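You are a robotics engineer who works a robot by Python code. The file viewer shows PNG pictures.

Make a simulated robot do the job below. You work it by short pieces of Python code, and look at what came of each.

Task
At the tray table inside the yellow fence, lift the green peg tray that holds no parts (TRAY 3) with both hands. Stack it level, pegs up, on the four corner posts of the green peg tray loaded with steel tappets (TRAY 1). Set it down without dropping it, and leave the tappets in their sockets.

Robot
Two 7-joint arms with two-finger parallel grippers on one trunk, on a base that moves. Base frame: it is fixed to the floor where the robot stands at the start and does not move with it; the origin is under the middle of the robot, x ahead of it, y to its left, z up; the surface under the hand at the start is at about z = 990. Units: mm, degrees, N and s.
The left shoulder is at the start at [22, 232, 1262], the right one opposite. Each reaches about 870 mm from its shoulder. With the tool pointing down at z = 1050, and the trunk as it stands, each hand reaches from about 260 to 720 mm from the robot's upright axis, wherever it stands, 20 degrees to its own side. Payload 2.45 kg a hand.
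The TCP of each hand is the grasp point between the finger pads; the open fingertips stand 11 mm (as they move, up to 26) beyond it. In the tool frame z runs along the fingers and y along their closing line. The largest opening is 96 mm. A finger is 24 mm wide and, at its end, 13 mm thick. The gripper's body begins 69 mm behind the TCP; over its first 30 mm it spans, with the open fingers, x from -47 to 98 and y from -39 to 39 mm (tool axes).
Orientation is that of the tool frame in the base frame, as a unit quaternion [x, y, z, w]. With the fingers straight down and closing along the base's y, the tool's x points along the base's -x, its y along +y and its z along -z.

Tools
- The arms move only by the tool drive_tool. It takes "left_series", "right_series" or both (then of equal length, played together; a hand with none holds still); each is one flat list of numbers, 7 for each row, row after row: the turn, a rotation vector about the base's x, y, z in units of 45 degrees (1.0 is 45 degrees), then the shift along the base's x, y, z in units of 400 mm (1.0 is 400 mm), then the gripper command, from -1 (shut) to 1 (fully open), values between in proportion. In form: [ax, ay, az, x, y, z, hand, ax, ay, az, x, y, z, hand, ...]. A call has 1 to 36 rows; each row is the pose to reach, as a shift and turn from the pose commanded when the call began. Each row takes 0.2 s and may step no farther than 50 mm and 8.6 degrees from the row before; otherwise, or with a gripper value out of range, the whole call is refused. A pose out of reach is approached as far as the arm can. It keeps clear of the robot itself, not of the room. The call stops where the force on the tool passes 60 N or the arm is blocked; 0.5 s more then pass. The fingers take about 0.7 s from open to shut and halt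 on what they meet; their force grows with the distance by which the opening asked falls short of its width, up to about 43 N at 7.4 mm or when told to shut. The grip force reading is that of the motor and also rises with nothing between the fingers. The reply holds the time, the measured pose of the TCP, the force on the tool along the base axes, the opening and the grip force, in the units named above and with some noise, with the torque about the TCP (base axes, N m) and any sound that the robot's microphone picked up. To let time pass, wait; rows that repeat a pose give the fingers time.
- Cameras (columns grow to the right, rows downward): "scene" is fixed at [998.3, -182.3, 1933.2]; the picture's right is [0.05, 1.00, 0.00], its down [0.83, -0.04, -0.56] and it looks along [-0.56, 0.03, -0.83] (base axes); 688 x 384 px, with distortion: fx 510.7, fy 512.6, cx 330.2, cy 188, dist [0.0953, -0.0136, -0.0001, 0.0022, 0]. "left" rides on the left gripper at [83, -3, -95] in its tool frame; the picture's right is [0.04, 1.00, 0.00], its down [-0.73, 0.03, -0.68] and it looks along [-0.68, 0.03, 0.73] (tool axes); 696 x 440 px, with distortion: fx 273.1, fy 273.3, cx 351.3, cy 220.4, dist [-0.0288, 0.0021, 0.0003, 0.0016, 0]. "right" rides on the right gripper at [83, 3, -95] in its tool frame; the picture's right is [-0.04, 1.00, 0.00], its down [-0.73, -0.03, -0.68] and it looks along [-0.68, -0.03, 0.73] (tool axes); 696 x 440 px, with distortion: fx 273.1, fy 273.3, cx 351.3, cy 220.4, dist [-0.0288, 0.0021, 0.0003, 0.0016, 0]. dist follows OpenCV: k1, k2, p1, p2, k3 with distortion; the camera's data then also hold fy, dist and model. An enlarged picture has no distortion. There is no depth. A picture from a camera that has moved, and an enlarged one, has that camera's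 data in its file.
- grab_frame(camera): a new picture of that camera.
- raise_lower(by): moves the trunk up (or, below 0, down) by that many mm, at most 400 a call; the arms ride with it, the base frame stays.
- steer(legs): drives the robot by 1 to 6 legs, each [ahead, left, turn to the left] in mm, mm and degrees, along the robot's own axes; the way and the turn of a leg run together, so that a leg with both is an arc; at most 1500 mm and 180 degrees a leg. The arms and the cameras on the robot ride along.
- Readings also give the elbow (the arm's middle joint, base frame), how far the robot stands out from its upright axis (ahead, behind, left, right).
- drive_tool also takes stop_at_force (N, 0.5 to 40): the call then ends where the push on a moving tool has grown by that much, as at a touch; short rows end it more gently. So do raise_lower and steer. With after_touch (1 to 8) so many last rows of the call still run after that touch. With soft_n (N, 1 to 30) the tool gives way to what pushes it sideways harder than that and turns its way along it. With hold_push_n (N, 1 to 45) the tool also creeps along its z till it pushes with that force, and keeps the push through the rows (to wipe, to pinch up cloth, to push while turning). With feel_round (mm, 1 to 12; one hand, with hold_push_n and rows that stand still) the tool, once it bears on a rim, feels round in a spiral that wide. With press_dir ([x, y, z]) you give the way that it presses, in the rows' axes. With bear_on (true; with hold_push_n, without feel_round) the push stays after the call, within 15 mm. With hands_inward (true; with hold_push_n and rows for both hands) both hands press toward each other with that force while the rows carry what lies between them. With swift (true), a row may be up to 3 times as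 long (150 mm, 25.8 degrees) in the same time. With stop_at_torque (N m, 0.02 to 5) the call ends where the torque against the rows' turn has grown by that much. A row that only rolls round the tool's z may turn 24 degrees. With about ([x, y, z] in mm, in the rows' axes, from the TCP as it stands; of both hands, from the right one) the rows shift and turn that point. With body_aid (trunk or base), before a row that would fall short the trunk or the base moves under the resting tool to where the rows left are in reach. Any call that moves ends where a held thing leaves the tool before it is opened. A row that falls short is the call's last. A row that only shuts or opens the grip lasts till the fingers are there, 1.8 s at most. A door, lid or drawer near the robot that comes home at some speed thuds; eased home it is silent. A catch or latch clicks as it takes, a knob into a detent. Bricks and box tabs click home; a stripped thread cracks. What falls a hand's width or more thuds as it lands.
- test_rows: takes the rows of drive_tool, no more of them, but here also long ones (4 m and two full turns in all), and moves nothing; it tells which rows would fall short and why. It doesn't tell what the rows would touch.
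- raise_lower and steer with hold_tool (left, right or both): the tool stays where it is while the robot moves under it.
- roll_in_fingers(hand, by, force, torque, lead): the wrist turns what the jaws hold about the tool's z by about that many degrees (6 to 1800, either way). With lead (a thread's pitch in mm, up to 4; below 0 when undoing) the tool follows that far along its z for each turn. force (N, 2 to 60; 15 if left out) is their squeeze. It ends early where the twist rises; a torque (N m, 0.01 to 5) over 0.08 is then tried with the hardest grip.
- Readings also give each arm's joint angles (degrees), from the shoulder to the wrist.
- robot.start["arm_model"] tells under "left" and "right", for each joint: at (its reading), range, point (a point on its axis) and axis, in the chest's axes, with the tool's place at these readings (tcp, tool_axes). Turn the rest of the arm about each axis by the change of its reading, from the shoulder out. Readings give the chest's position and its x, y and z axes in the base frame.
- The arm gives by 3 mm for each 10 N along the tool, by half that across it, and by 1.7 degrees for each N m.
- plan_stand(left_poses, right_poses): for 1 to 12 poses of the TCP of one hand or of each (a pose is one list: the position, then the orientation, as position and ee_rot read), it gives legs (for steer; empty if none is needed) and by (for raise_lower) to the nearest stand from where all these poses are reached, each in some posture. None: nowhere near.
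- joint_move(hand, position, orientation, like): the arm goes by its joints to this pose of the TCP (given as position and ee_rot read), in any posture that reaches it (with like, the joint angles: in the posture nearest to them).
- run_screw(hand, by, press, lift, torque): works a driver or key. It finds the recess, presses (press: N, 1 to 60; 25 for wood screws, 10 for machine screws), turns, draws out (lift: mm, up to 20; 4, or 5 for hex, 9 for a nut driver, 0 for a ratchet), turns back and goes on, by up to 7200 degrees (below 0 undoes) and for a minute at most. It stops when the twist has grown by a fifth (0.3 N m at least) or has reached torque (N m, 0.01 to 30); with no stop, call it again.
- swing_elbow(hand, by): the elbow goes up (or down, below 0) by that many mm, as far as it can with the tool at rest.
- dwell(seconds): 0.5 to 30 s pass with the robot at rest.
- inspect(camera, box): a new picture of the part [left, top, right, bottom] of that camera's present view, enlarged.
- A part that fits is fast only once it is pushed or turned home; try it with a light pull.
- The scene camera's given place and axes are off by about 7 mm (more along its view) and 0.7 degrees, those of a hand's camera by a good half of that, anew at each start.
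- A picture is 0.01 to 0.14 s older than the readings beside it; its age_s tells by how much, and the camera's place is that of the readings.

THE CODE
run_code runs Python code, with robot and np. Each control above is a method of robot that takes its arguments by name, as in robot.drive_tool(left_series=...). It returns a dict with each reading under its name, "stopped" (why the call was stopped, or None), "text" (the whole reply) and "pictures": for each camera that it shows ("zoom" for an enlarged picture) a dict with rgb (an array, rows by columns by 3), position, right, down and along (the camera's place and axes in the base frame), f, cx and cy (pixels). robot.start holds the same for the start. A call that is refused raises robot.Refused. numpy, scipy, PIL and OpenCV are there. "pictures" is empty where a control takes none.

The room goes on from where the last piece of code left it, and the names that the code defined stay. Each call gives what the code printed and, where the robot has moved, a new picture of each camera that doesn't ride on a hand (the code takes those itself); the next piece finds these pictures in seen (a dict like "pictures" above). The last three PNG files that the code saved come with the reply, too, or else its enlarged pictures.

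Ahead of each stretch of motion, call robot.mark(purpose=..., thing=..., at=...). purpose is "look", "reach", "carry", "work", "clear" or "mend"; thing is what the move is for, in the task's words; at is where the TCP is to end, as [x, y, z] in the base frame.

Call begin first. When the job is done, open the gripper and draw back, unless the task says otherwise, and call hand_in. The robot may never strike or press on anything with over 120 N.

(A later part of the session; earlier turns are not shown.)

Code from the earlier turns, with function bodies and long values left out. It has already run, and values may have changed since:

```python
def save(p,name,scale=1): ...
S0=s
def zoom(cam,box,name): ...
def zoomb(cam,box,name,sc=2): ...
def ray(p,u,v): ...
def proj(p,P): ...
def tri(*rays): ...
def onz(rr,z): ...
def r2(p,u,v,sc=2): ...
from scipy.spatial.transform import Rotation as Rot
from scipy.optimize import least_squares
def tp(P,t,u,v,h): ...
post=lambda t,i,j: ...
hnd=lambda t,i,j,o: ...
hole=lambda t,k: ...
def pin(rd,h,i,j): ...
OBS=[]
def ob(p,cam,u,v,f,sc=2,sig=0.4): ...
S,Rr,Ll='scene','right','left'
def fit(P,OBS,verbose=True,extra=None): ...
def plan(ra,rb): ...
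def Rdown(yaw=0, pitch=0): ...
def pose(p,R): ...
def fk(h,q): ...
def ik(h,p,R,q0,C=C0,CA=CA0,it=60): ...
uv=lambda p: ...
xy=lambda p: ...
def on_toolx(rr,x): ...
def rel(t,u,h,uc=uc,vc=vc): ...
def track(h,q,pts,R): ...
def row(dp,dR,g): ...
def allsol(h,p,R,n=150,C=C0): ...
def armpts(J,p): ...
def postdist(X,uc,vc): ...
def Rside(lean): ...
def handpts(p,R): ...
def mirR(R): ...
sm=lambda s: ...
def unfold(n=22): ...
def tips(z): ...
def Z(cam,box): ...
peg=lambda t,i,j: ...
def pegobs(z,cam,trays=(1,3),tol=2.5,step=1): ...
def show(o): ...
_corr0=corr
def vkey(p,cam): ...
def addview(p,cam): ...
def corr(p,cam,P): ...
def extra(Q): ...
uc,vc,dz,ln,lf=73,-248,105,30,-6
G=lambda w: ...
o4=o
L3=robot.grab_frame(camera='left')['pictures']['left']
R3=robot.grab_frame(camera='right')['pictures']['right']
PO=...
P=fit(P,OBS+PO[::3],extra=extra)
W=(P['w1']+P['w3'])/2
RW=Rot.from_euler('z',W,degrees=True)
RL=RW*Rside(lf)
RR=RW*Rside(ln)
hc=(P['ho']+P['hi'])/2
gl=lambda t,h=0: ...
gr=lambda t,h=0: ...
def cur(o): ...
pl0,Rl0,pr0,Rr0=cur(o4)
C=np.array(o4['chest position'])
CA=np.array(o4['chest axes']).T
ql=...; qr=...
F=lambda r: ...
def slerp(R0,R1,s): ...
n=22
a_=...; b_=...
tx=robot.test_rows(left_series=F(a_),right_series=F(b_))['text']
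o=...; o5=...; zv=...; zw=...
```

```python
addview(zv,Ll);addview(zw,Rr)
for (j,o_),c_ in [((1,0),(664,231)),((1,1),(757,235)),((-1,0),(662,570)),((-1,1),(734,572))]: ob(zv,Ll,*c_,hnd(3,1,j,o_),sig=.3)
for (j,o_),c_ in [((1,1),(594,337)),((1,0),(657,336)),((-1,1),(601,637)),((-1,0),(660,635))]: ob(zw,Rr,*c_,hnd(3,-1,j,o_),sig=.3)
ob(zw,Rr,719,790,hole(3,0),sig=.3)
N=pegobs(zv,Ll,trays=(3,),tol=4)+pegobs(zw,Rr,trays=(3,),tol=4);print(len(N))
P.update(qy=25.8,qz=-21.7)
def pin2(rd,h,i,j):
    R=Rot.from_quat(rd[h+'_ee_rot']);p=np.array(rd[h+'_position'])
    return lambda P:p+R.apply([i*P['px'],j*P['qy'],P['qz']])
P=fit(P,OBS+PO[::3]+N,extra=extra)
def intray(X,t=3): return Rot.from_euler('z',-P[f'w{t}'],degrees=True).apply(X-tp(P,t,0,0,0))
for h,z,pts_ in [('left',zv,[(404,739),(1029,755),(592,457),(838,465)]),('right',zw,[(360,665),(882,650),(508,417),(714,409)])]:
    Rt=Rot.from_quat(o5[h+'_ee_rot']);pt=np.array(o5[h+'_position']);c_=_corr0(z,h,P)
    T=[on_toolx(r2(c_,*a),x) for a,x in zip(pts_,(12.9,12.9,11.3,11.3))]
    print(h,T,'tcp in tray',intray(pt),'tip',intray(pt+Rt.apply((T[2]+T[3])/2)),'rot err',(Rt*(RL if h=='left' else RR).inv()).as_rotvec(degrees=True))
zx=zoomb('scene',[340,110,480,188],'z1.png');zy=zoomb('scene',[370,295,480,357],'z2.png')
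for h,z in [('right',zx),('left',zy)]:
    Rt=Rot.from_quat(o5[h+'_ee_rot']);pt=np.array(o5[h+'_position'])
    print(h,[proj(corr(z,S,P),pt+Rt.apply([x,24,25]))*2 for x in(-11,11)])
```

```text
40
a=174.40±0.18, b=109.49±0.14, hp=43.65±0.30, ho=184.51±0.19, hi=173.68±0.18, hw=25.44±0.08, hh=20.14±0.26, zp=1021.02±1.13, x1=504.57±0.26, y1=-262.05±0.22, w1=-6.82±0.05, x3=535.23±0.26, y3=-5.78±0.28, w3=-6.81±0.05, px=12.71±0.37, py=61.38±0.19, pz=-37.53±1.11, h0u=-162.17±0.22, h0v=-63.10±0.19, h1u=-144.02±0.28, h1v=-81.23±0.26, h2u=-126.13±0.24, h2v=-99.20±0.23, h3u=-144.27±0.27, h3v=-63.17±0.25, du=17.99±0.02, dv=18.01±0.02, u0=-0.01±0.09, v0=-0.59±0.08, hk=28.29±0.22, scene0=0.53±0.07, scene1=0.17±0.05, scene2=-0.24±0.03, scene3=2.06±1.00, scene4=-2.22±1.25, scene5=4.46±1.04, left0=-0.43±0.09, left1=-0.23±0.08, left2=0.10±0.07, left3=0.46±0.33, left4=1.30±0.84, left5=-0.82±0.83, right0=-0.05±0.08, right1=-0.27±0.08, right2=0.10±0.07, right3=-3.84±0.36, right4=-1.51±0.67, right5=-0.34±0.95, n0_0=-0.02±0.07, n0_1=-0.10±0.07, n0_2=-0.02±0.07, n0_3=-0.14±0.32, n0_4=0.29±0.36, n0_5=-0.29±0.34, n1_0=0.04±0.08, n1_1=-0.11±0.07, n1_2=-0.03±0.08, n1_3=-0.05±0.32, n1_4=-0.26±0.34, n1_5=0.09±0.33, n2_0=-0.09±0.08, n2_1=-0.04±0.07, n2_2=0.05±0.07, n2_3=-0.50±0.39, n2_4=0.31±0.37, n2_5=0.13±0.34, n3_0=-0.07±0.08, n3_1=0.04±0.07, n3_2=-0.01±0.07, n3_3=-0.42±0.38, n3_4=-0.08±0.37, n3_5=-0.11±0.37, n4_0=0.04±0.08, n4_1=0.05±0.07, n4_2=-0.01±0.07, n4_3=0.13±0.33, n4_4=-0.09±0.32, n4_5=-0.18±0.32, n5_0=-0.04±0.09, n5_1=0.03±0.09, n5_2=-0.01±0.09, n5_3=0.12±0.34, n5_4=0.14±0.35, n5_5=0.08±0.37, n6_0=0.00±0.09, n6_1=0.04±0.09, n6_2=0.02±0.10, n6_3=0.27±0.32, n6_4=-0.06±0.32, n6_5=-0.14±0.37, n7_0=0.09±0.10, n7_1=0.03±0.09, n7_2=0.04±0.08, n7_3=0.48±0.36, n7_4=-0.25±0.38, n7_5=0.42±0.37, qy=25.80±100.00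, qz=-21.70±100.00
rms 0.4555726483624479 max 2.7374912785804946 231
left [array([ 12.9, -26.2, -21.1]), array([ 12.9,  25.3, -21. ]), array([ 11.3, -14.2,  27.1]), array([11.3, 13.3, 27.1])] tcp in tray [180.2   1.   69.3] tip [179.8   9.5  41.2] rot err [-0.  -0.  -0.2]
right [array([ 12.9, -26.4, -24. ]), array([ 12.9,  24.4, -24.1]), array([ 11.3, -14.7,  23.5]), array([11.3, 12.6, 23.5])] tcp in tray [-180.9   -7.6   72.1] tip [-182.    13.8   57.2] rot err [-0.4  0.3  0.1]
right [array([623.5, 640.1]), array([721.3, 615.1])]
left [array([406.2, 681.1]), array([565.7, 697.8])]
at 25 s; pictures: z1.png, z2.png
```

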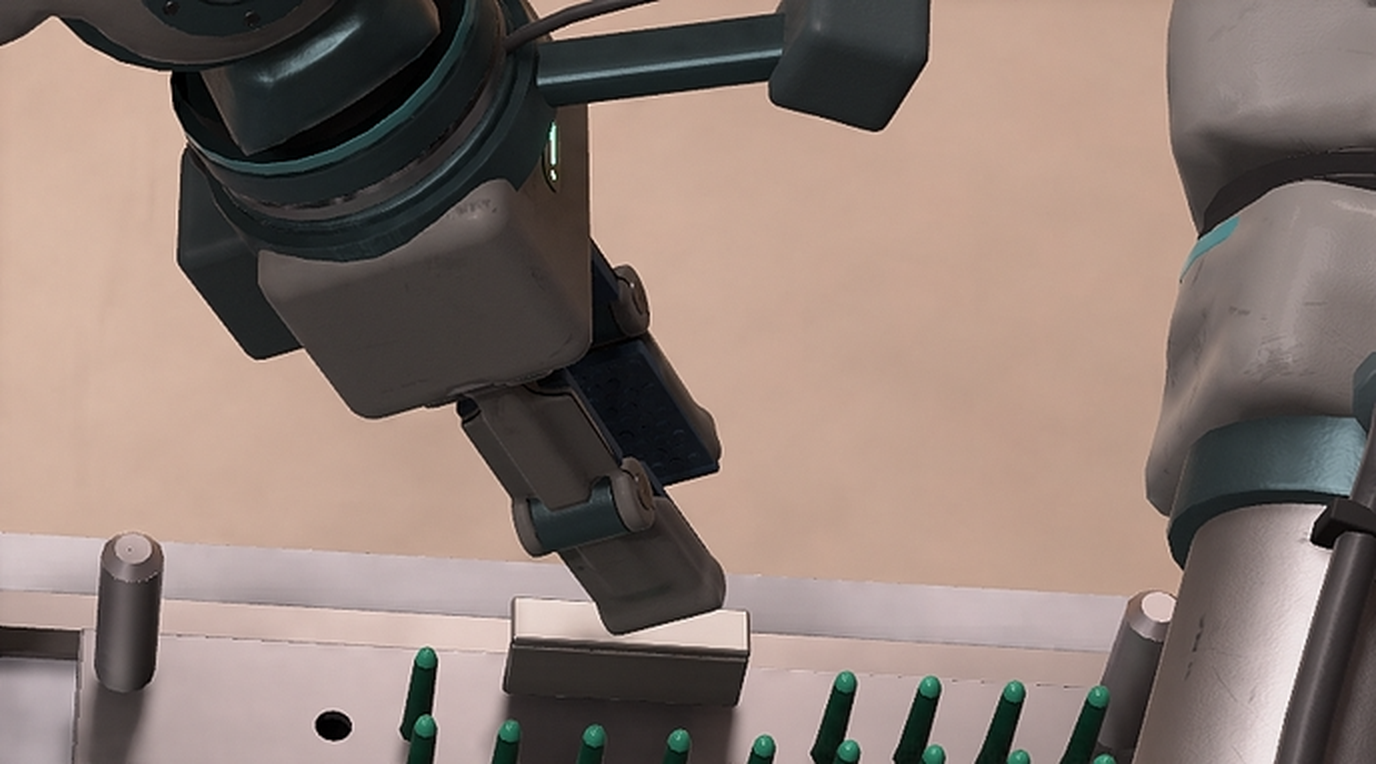

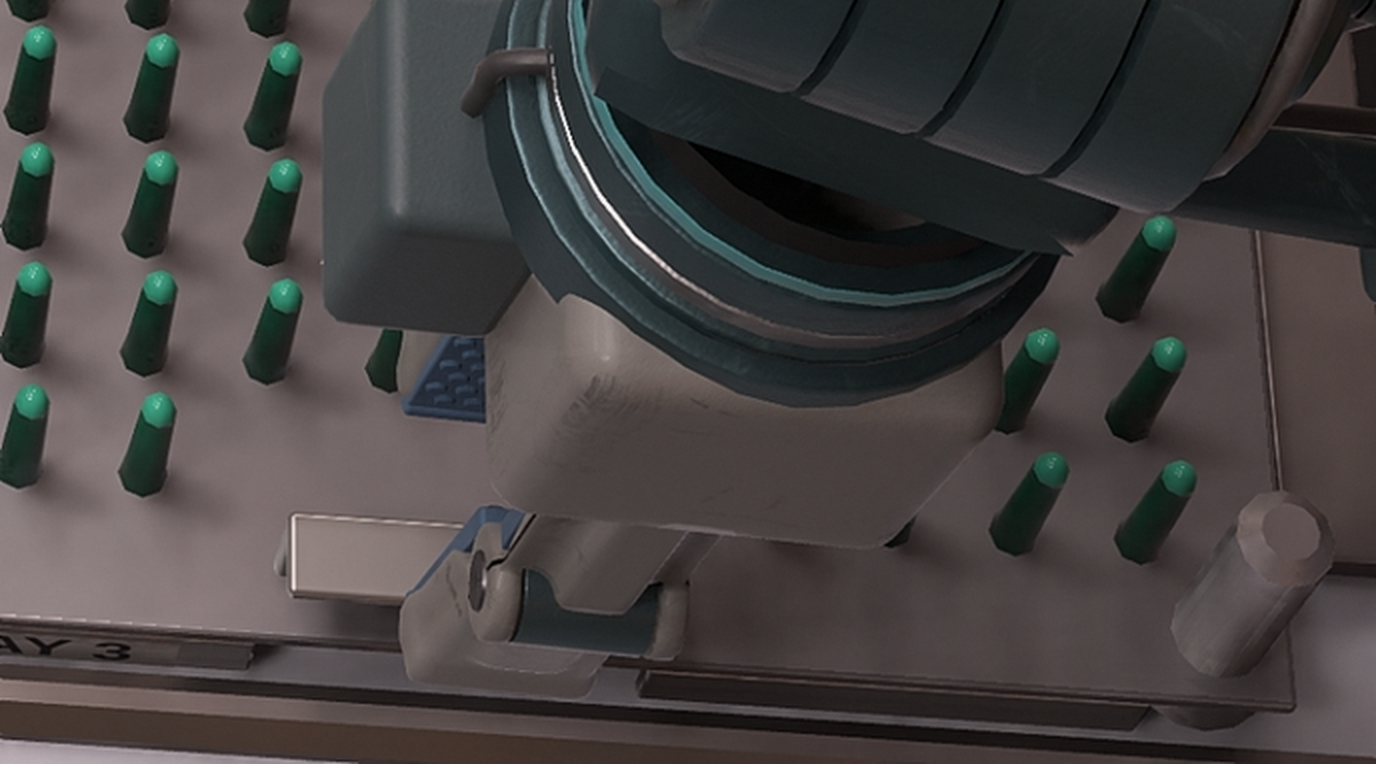

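```python
I=Rot.identity()
dl=xy([-0.8,0.5,-37.0]);dr=xy([2.2,-1.0,-38.5])
n=6;a_=[];b_=[]
for k in range(1,n+1):
    s_=sm(k/n);t_=min(1,k/3)
    a_+=row(dl*[t_,t_,s_],I,G(25));b_+=row(dr*[t_,t_,s_],I,G(25))
o=robot.drive_tool(left_series=F(a_),right_series=F(b_),stop_at_force=12)
def brief(o):
    print('t',o['time_s'],'stopped',o['stopped'])
    for h in('left','right'):
        print(h,'uvz',uv(o[h+'_position']),'rot',(Rot.from_quat(o[h+'_ee_rot'])*(RL if h=='left' else RR).inv()).as_rotvec(degrees=True),'F',uv(o[h+'_contact_force']),'T',o[h+'_wrist_torque'],'w',o[h+'_gripper_width'],o[h+'_grasp_force'],'q',o[h+'_joint angles'])
    for ln_ in o['text'].split('\n'):
        if not ln_.startswith(('left_','right_','time','trunk','robot x','stands','chest','left joints','right joints')): print('  >',ln_)
brief(o);o6=o
if o['stopped'] is None:
    o=robot.drive_tool(left_series=[0,0,0,0,0,0,-1],right_series=[0,0,0,0,0,0,-1]);brief(o);o7=o
zv2=zoomb('left',[200,60,500,250],'z1.png');zw2=zoomb('right',[200,60,560,288],'z2.png');zx=zoomb('scene',[340,120,480,198],'z3.png')
```

```text
t 27.7 stopped None
left uvz [ 711.9   58.6 1052.8] rot [-0.1  0.  -0.2] F [ 1.4  0.3 -0.7] T [-0.02, -0.02, -0.01] w 24.9 0.1 q [89.8, 29.7, -115.0, 46.7, 113.8, -70.2, -77.8]
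right uvz [ 352.1   46.9 1054. ] rot [-0.4  0.2  0.1] F [ 0.9 -0.5  0.2] T [0.0, 0.0, -0.03] w 24.9 0.0 q [79.5, -15.5, -103.6, 88.7, -110.4, 50.8, 20.5]
t 28.2 stopped None
left uvz [ 709.5   60.6 1051.8] rot [-0.2  0.2 -0. ] F [ 1.1 -0.8 -0.1] T [0.04, 0.23, 0.06] w 12.1 42.7 q [89.7, 29.4, -115.0, 46.0, 114.0, -70.6, -78.0]
right uvz [ 352.5   47.1 1054.3] rot [0.1 0.2 0. ] F [-0.1  0.6  0. ] T [0.01, 0.0, 0.02] w 12.2 42.7 q [79.4, -15.3, -103.6, 88.9, -110.6, 50.4, 20.5]
at 28 s; pictures: scene, z1.png, z2.png, z3.png
```

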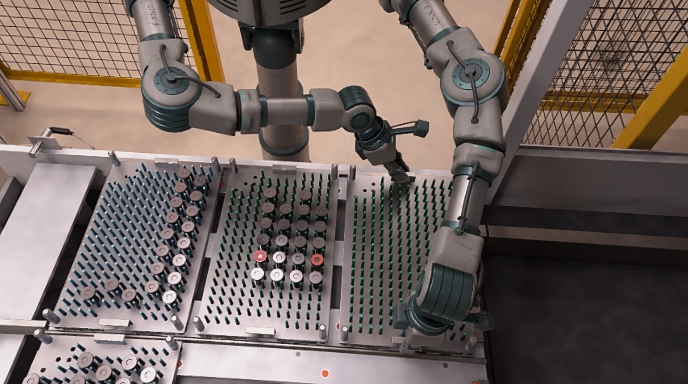

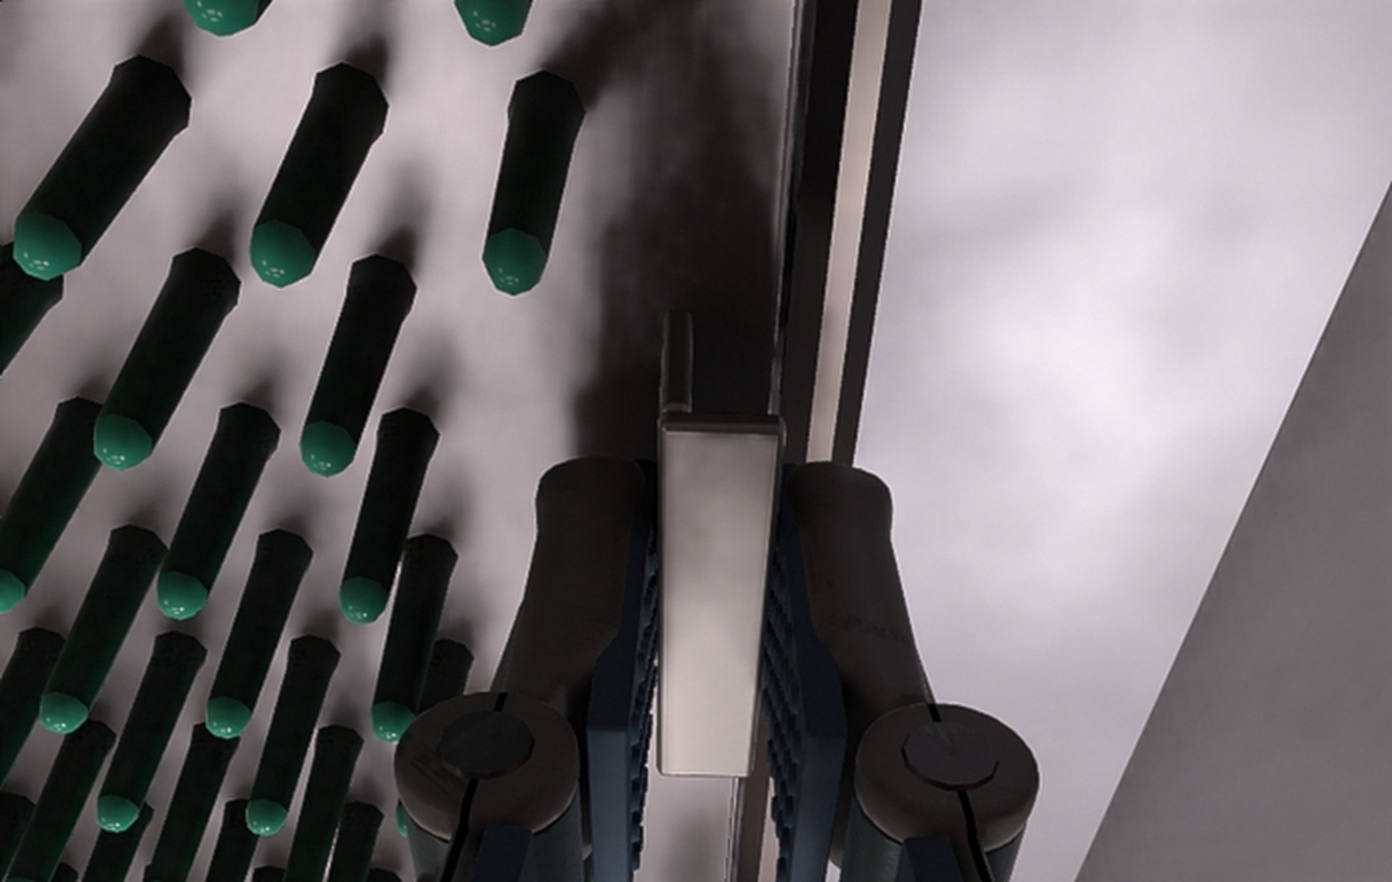

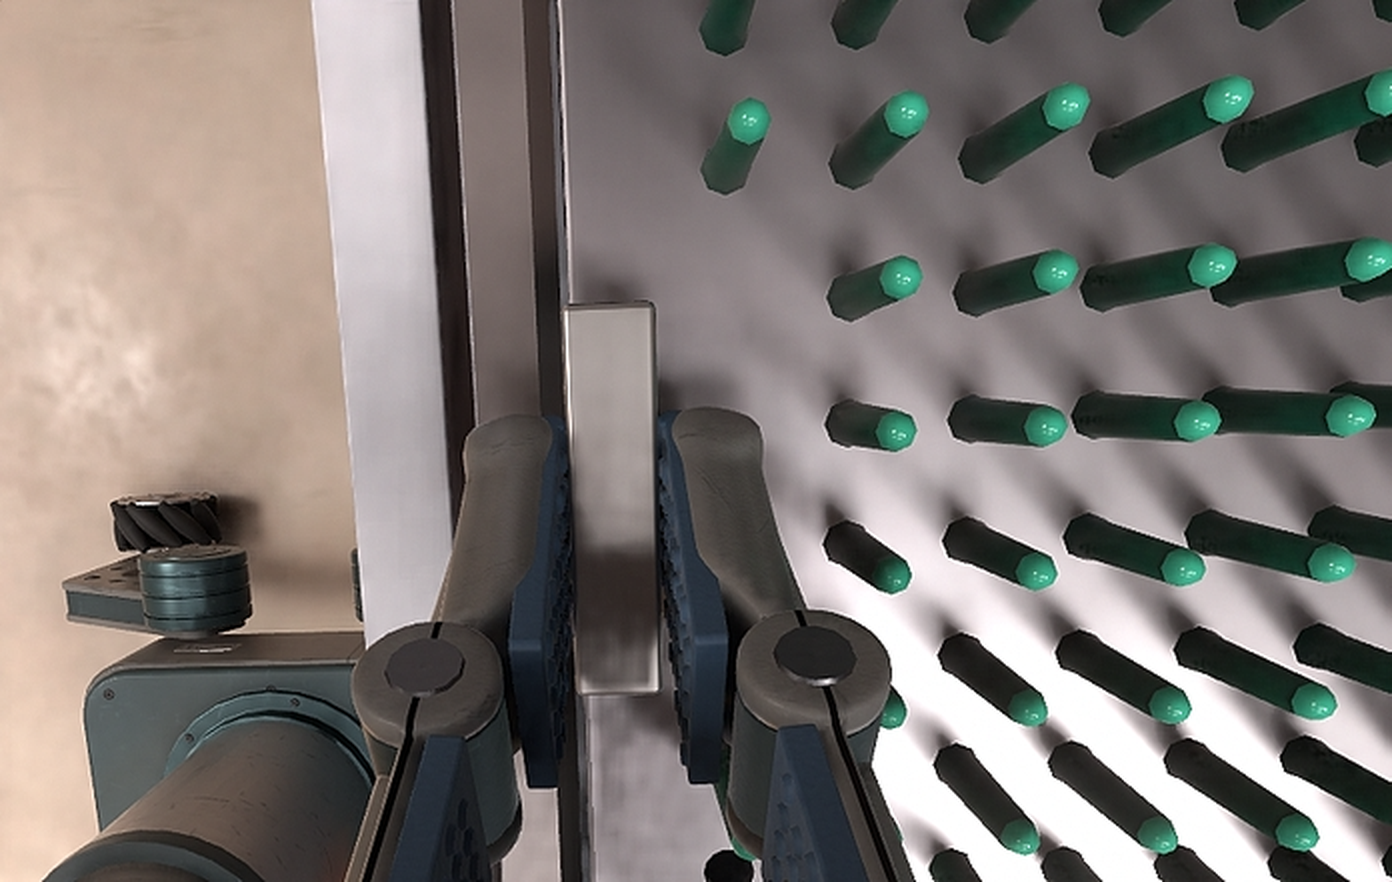

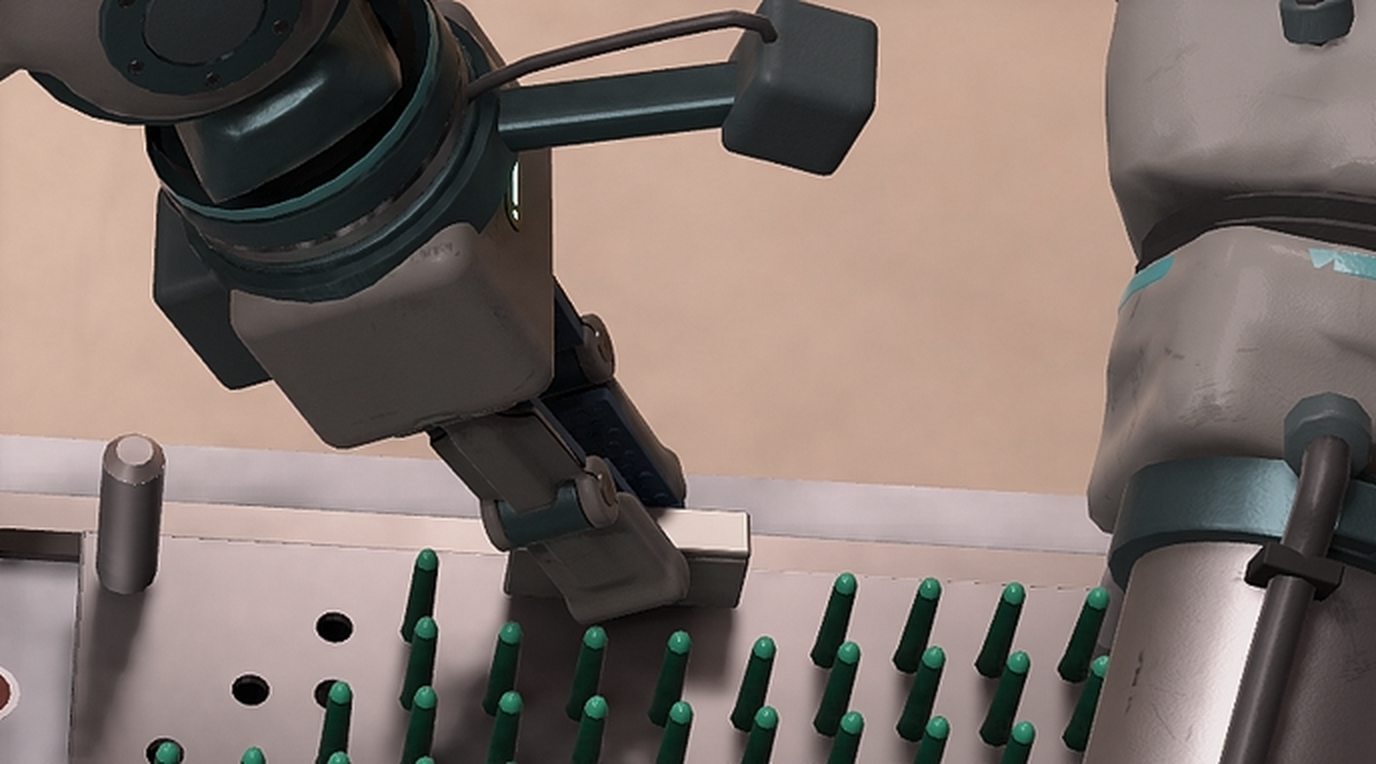

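```python
def both(dl,dr=None,n=8,g=-1,Rl=None,Rr_=None,prof=sm,**kw):
    dr=dl if dr is None else dr;a_=[];b_=[]
    for k in range(1,n+1):
        s_=prof(k/n)
        a_+=row(np.array(dl)*s_,Rot.from_rotvec(Rl.as_rotvec()*s_) if Rl is not None else I,g)
        b_+=row(np.array(dr)*s_,Rot.from_rotvec(Rr_.as_rotvec()*s_) if Rr_ is not None else I,g)
    return robot.drive_tool(left_series=F(a_),right_series=F(b_),**kw)
def traypose(c0,w0,tol=6):
    cS=corr(S0,S,P);Rz=Rot.from_euler('z',w0,degrees=True);obs=[]
    for u_ in(-125,0,125):
        c=proj(cS,c0+Rz.apply([u_,0,28]));x0=np.clip(c[0]-78,0,688-156);y0=np.clip(c[1]-43,0,384-87)
        z=Z('scene',[x0,y0,x0+156,y0+87]);q=corr(z,S,P)
        obs+=[ray(q,a,b) for a,b,_ in tips(z)]
    O=np.array([a for a,b in obs]);D=np.array([b for a,b in obs])
    Gd=np.array([[P['u0']+i*P['du'],P['v0']+(j+.5)*P['dv'],P['hk']] for i in range(-9,10) for j in range(-6,6)])
    wp=lambda x,g:c0+Rz.apply(x[:3]+Rot.from_rotvec(x[3:],degrees=True).apply(g))
    x=np.zeros(6)
    for tl in(tol,2.5,1.0):
        E=np.linalg.norm(np.cross(wp(x,Gd)[None]-O[:,None],D[:,None]),axis=2);m=E.min(1)<tl;idx=E.argmin(1)[m]
        so=least_squares(lambda x:np.cross(wp(x,Gd[idx])-O[m],D[m]).ravel(),x,loss='soft_l1',f_scale=.4);x=so.x
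    print('pegs',m.sum(),'of',len(m),'rms %.2f'%np.sqrt((so.fun**2).sum()/m.sum()),'du dv dz',np.round(x[:3],2).tolist(),'roll pitch yaw',np.round(x[3:],2).tolist())
    return x
x1ref=traypose(tp(P,1,0,0,0),P['w1']);x3ref=traypose(tp(P,3,0,0,0),P['w3'])
robot.mark(purpose='carry',thing='TRAY 3',at=F(gr(1,55)))
o=both([0,0,84],n=10);brief(o);o8=o
x=traypose(tp(P,3,0,0,80),P['w3'])
zv3=zoomb('left',[200,60,500,250],'z1.png');zw3=zoomb('right',[200,60,560,288],'z2.png');zx=zoomb('scene',[300,260,520,384],'z3.png')
```

```text
pegs 185 of 190 rms 0.20 du dv dz [-0.36, -0.18, -0.39] roll pitch yaw [0.1, 0.23, 0.0]
pegs 212 of 218 rms 0.12 du dv dz [-0.42, 0.05, -0.43] roll pitch yaw [0.06, 0.17, 0.03]
t 31.4 stopped None
left uvz [ 710.9   60.6 1137.7] rot [ 0.3  0.3 -0.2] F [  2.3  -0.2 -13.2] T [0.25, 0.37, -0.04] w 11.5 42.9 q [99.5, 32.1, -115.9, 52.6, 114.9, -77.1, -74.2]
right uvz [ 352.6   47.9 1139.2] rot [-0.5  0.4  0.1] F [ -2.9  -0.2 -15. ] T [-0.38, 0.06, 0.08] w 12.2 43.1 q [88.2, -14.6, -95.5, 93.4, -102.5, 57.1, 21.1]
pegs 206 of 206 rms 0.14 du dv dz [-0.61, 0.89, 3.87] roll pitch yaw [0.28, 0.19, -0.03]
at 31 s; pictures: scene, z1.png, z2.png, z3.png
```

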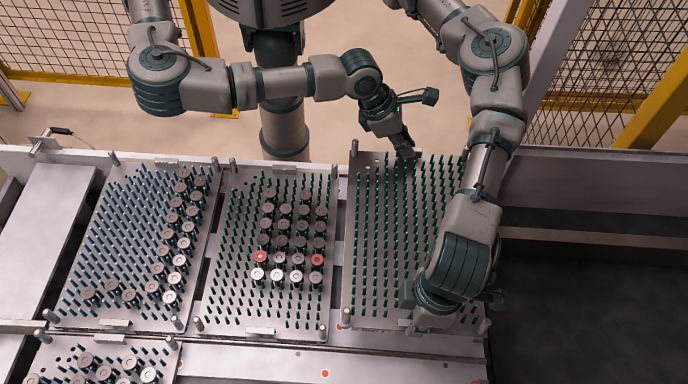

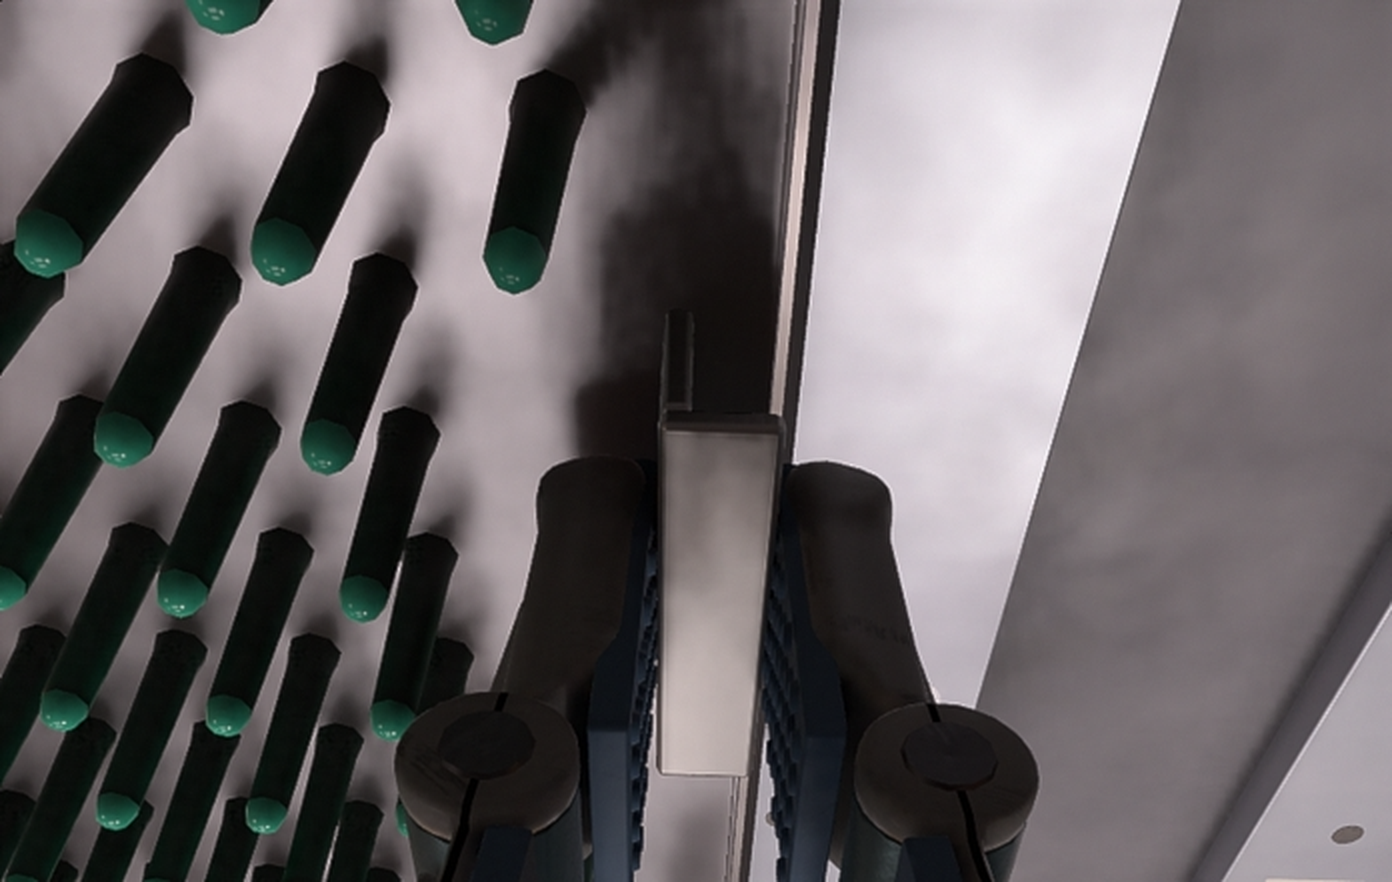

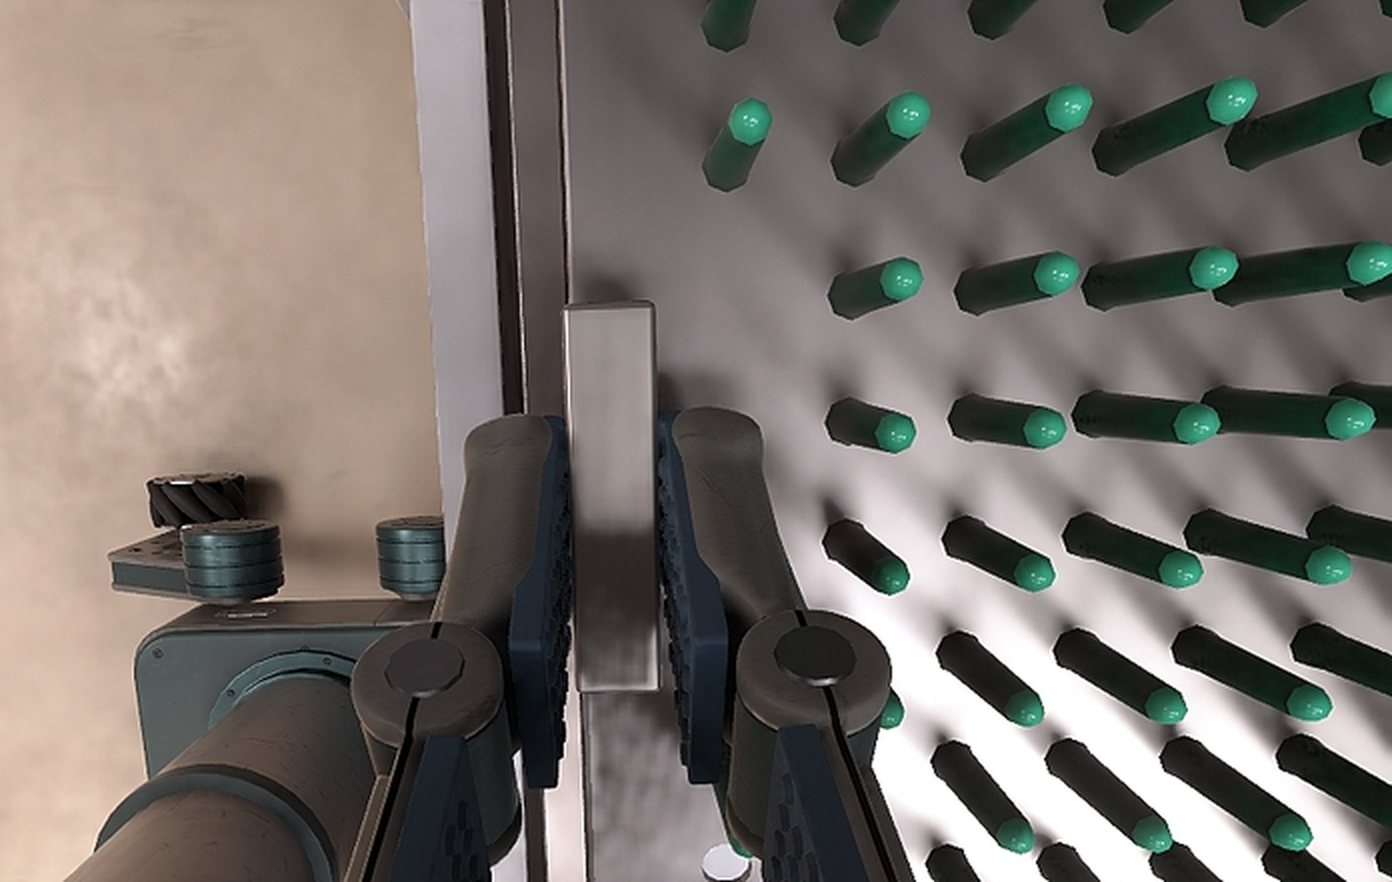

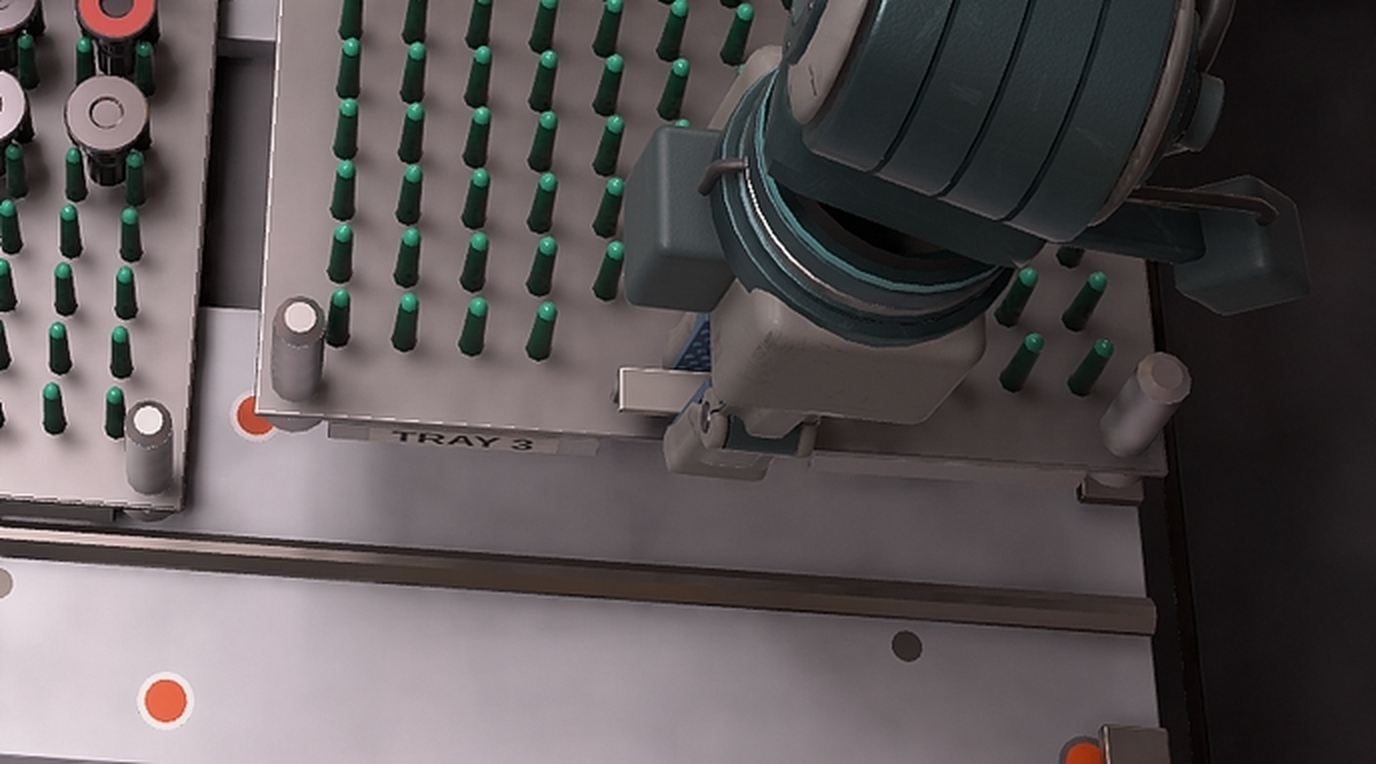

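```python
d=tp(P,1,x1ref[0],x1ref[1],0)-tp(P,3,x[0],x[1],0);print(uv(d))
n=20;a_=[]
for k in range(1,n+1):
    s_=sm(k/n);a_+=row(d*s_+[0,0,-14*sm(max(0,(k-12)/8))],I,-1)
tx=robot.test_rows(left_series=F(a_),right_series=F(a_))['text'];print(tx)
if tx.startswith('every'):
    robot.mark(purpose='carry',thing='TRAY 3',at=F(gr(1,55)))
    o=robot.drive_tool(left_series=F(a_),right_series=F(a_));brief(o);o9=o
    x=traypose(tp(P,1,0,0,70),P['w1']);print('ref',np.round(x1ref,2).tolist())
    zx=zoomb('scene',[170,270,350,370],'z1.png')
    save(robot.grab_frame(camera='left')['pictures']['left'],'l1.png',2)
    save(robot.grab_frame(camera='right')['pictures']['right'],'r1.png',2)
```

```text
[   0.2 -259.2    0. ]
every row is in reach
t 35.6 stopped None
left uvz [ 711.7 -202.9 1124.8] rot [ 0.1  0.2 -0.2] F [  2.6  -0.9 -14.2] T [0.24, 0.28, 0.0] w 12.1 43.2 q [96.3, 5.1, -114.1, 45.1, 116.3, -74.4, -54.7]
right uvz [ 351.3 -214.4 1127.2] rot [-0.3  0.4  0.3] F [ -2.5  -0.5 -14.9] T [-0.3, -0.05, 0.11] w 12.2 43.4 q [89.1, 29.2, -100.7, 134.7, -108.1, 54.4, 19.2]
pegs 145 of 145 rms 0.20 du dv dz [0.42, -3.93, 1.35] roll pitch yaw [0.24, 0.1, -0.13]
ref [-0.36, -0.18, -0.39, 0.1, 0.23, 0.0]
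at 36 s; pictures: scene, z1.png, l1.png, r1.png
```

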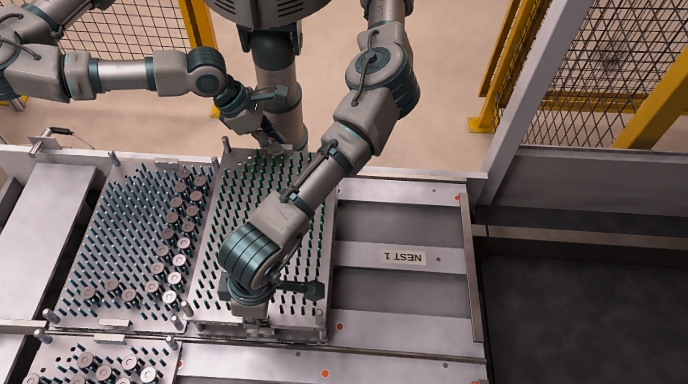

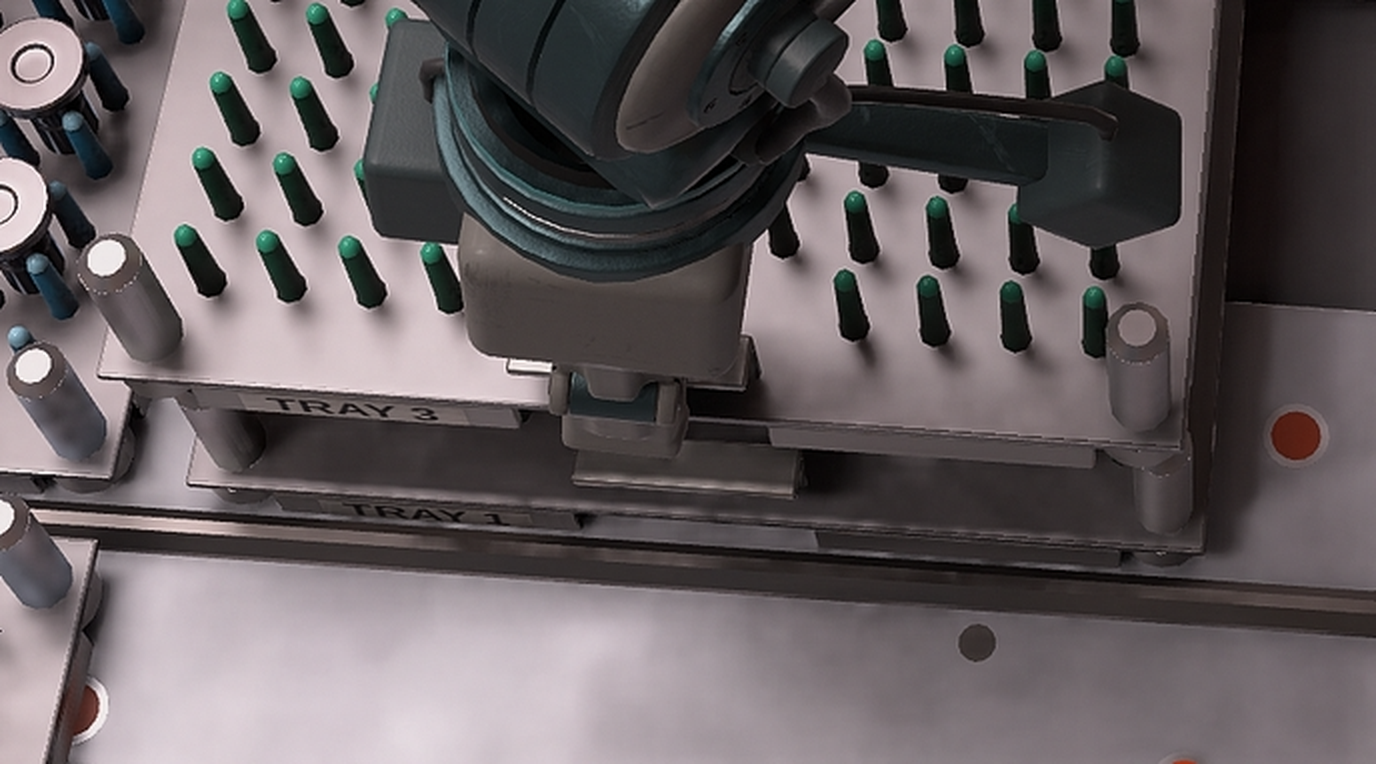

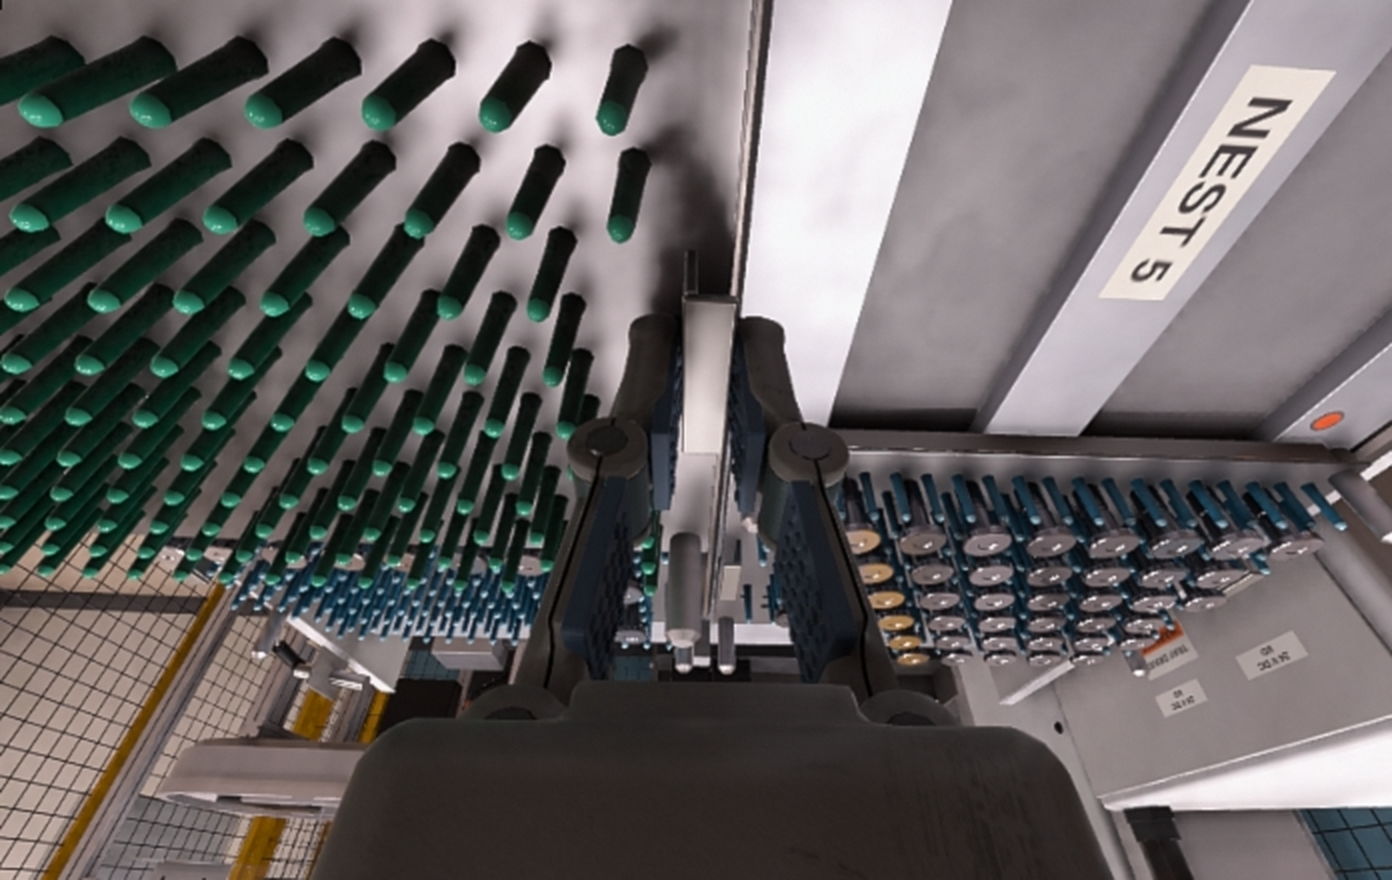

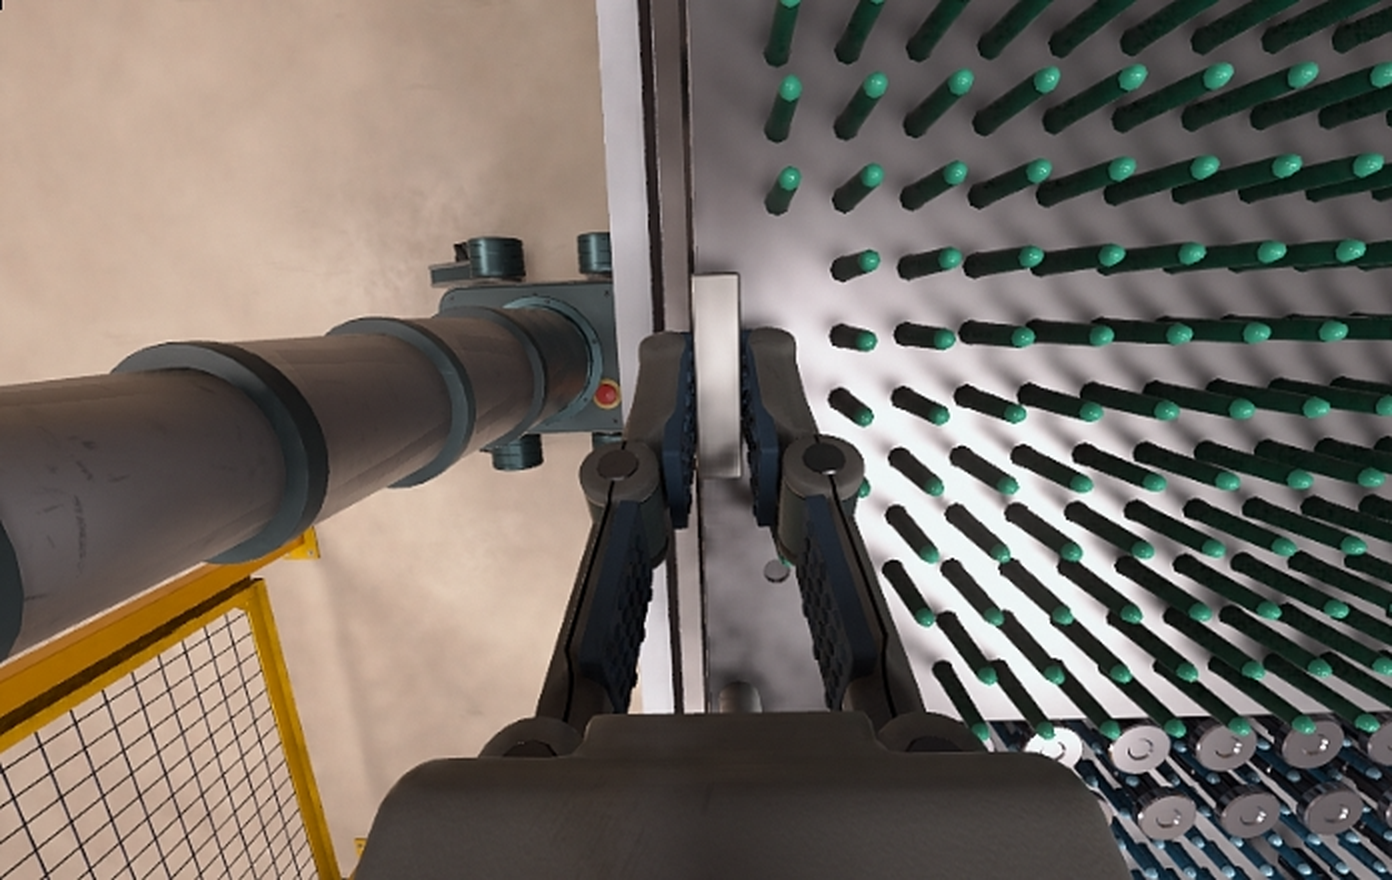

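```python
def corrmove(x,dzv):
    e=x-x1ref;k=np.radians(1)*hc
    return xy([-e[0],-e[1]-e[5]*k,dzv+e[4]*k]),xy([-e[0],-e[1]+e[5]*k,dzv-e[4]*k])
dl,dr=corrmove(x,-8.5);print(uv(dl),uv(dr))
o=both(dl,dr,n=4);brief(o);o10=o
x=traypose(tp(P,1,0,0,63),P['w1']);print('ref',np.round(x1ref,2).tolist())
zx=zoomb('scene',[175,295,255,340],'z1.png');zx2=zoomb('scene',[280,303,360,348],'z2.png')
```

```text
[-0.8  4.2 -8.9] [-0.8  3.3 -8.1]
t 36.8 stopped None
left uvz [ 709.  -197.9 1115.2] rot [ 0.1  0.4 -0.1] F [  2.8  -0.7 -13.5] T [0.09, 0.35, -0.01] w 12.1 43.1 q [95.4, 5.9, -114.2, 45.9, 115.7, -73.5, -54.6]
right uvz [ 351.3 -209.7 1116.8] rot [-0.3  0.5  0.1] F [ -2.6  -0.3 -15.2] T [-0.23, 0.0, 0.11] w 12.2 43.3 q [88.2, 28.2, -101.9, 134.0, -110.0, 53.7, 20.0]
pegs 146 of 146 rms 0.17 du dv dz [-1.12, 0.59, -1.16] roll pitch yaw [0.24, 0.21, -0.04]
ref [-0.36, -0.18, -0.39, 0.1, 0.23, 0.0]
at 37 s; pictures: scene, z1.png, z2.png
```

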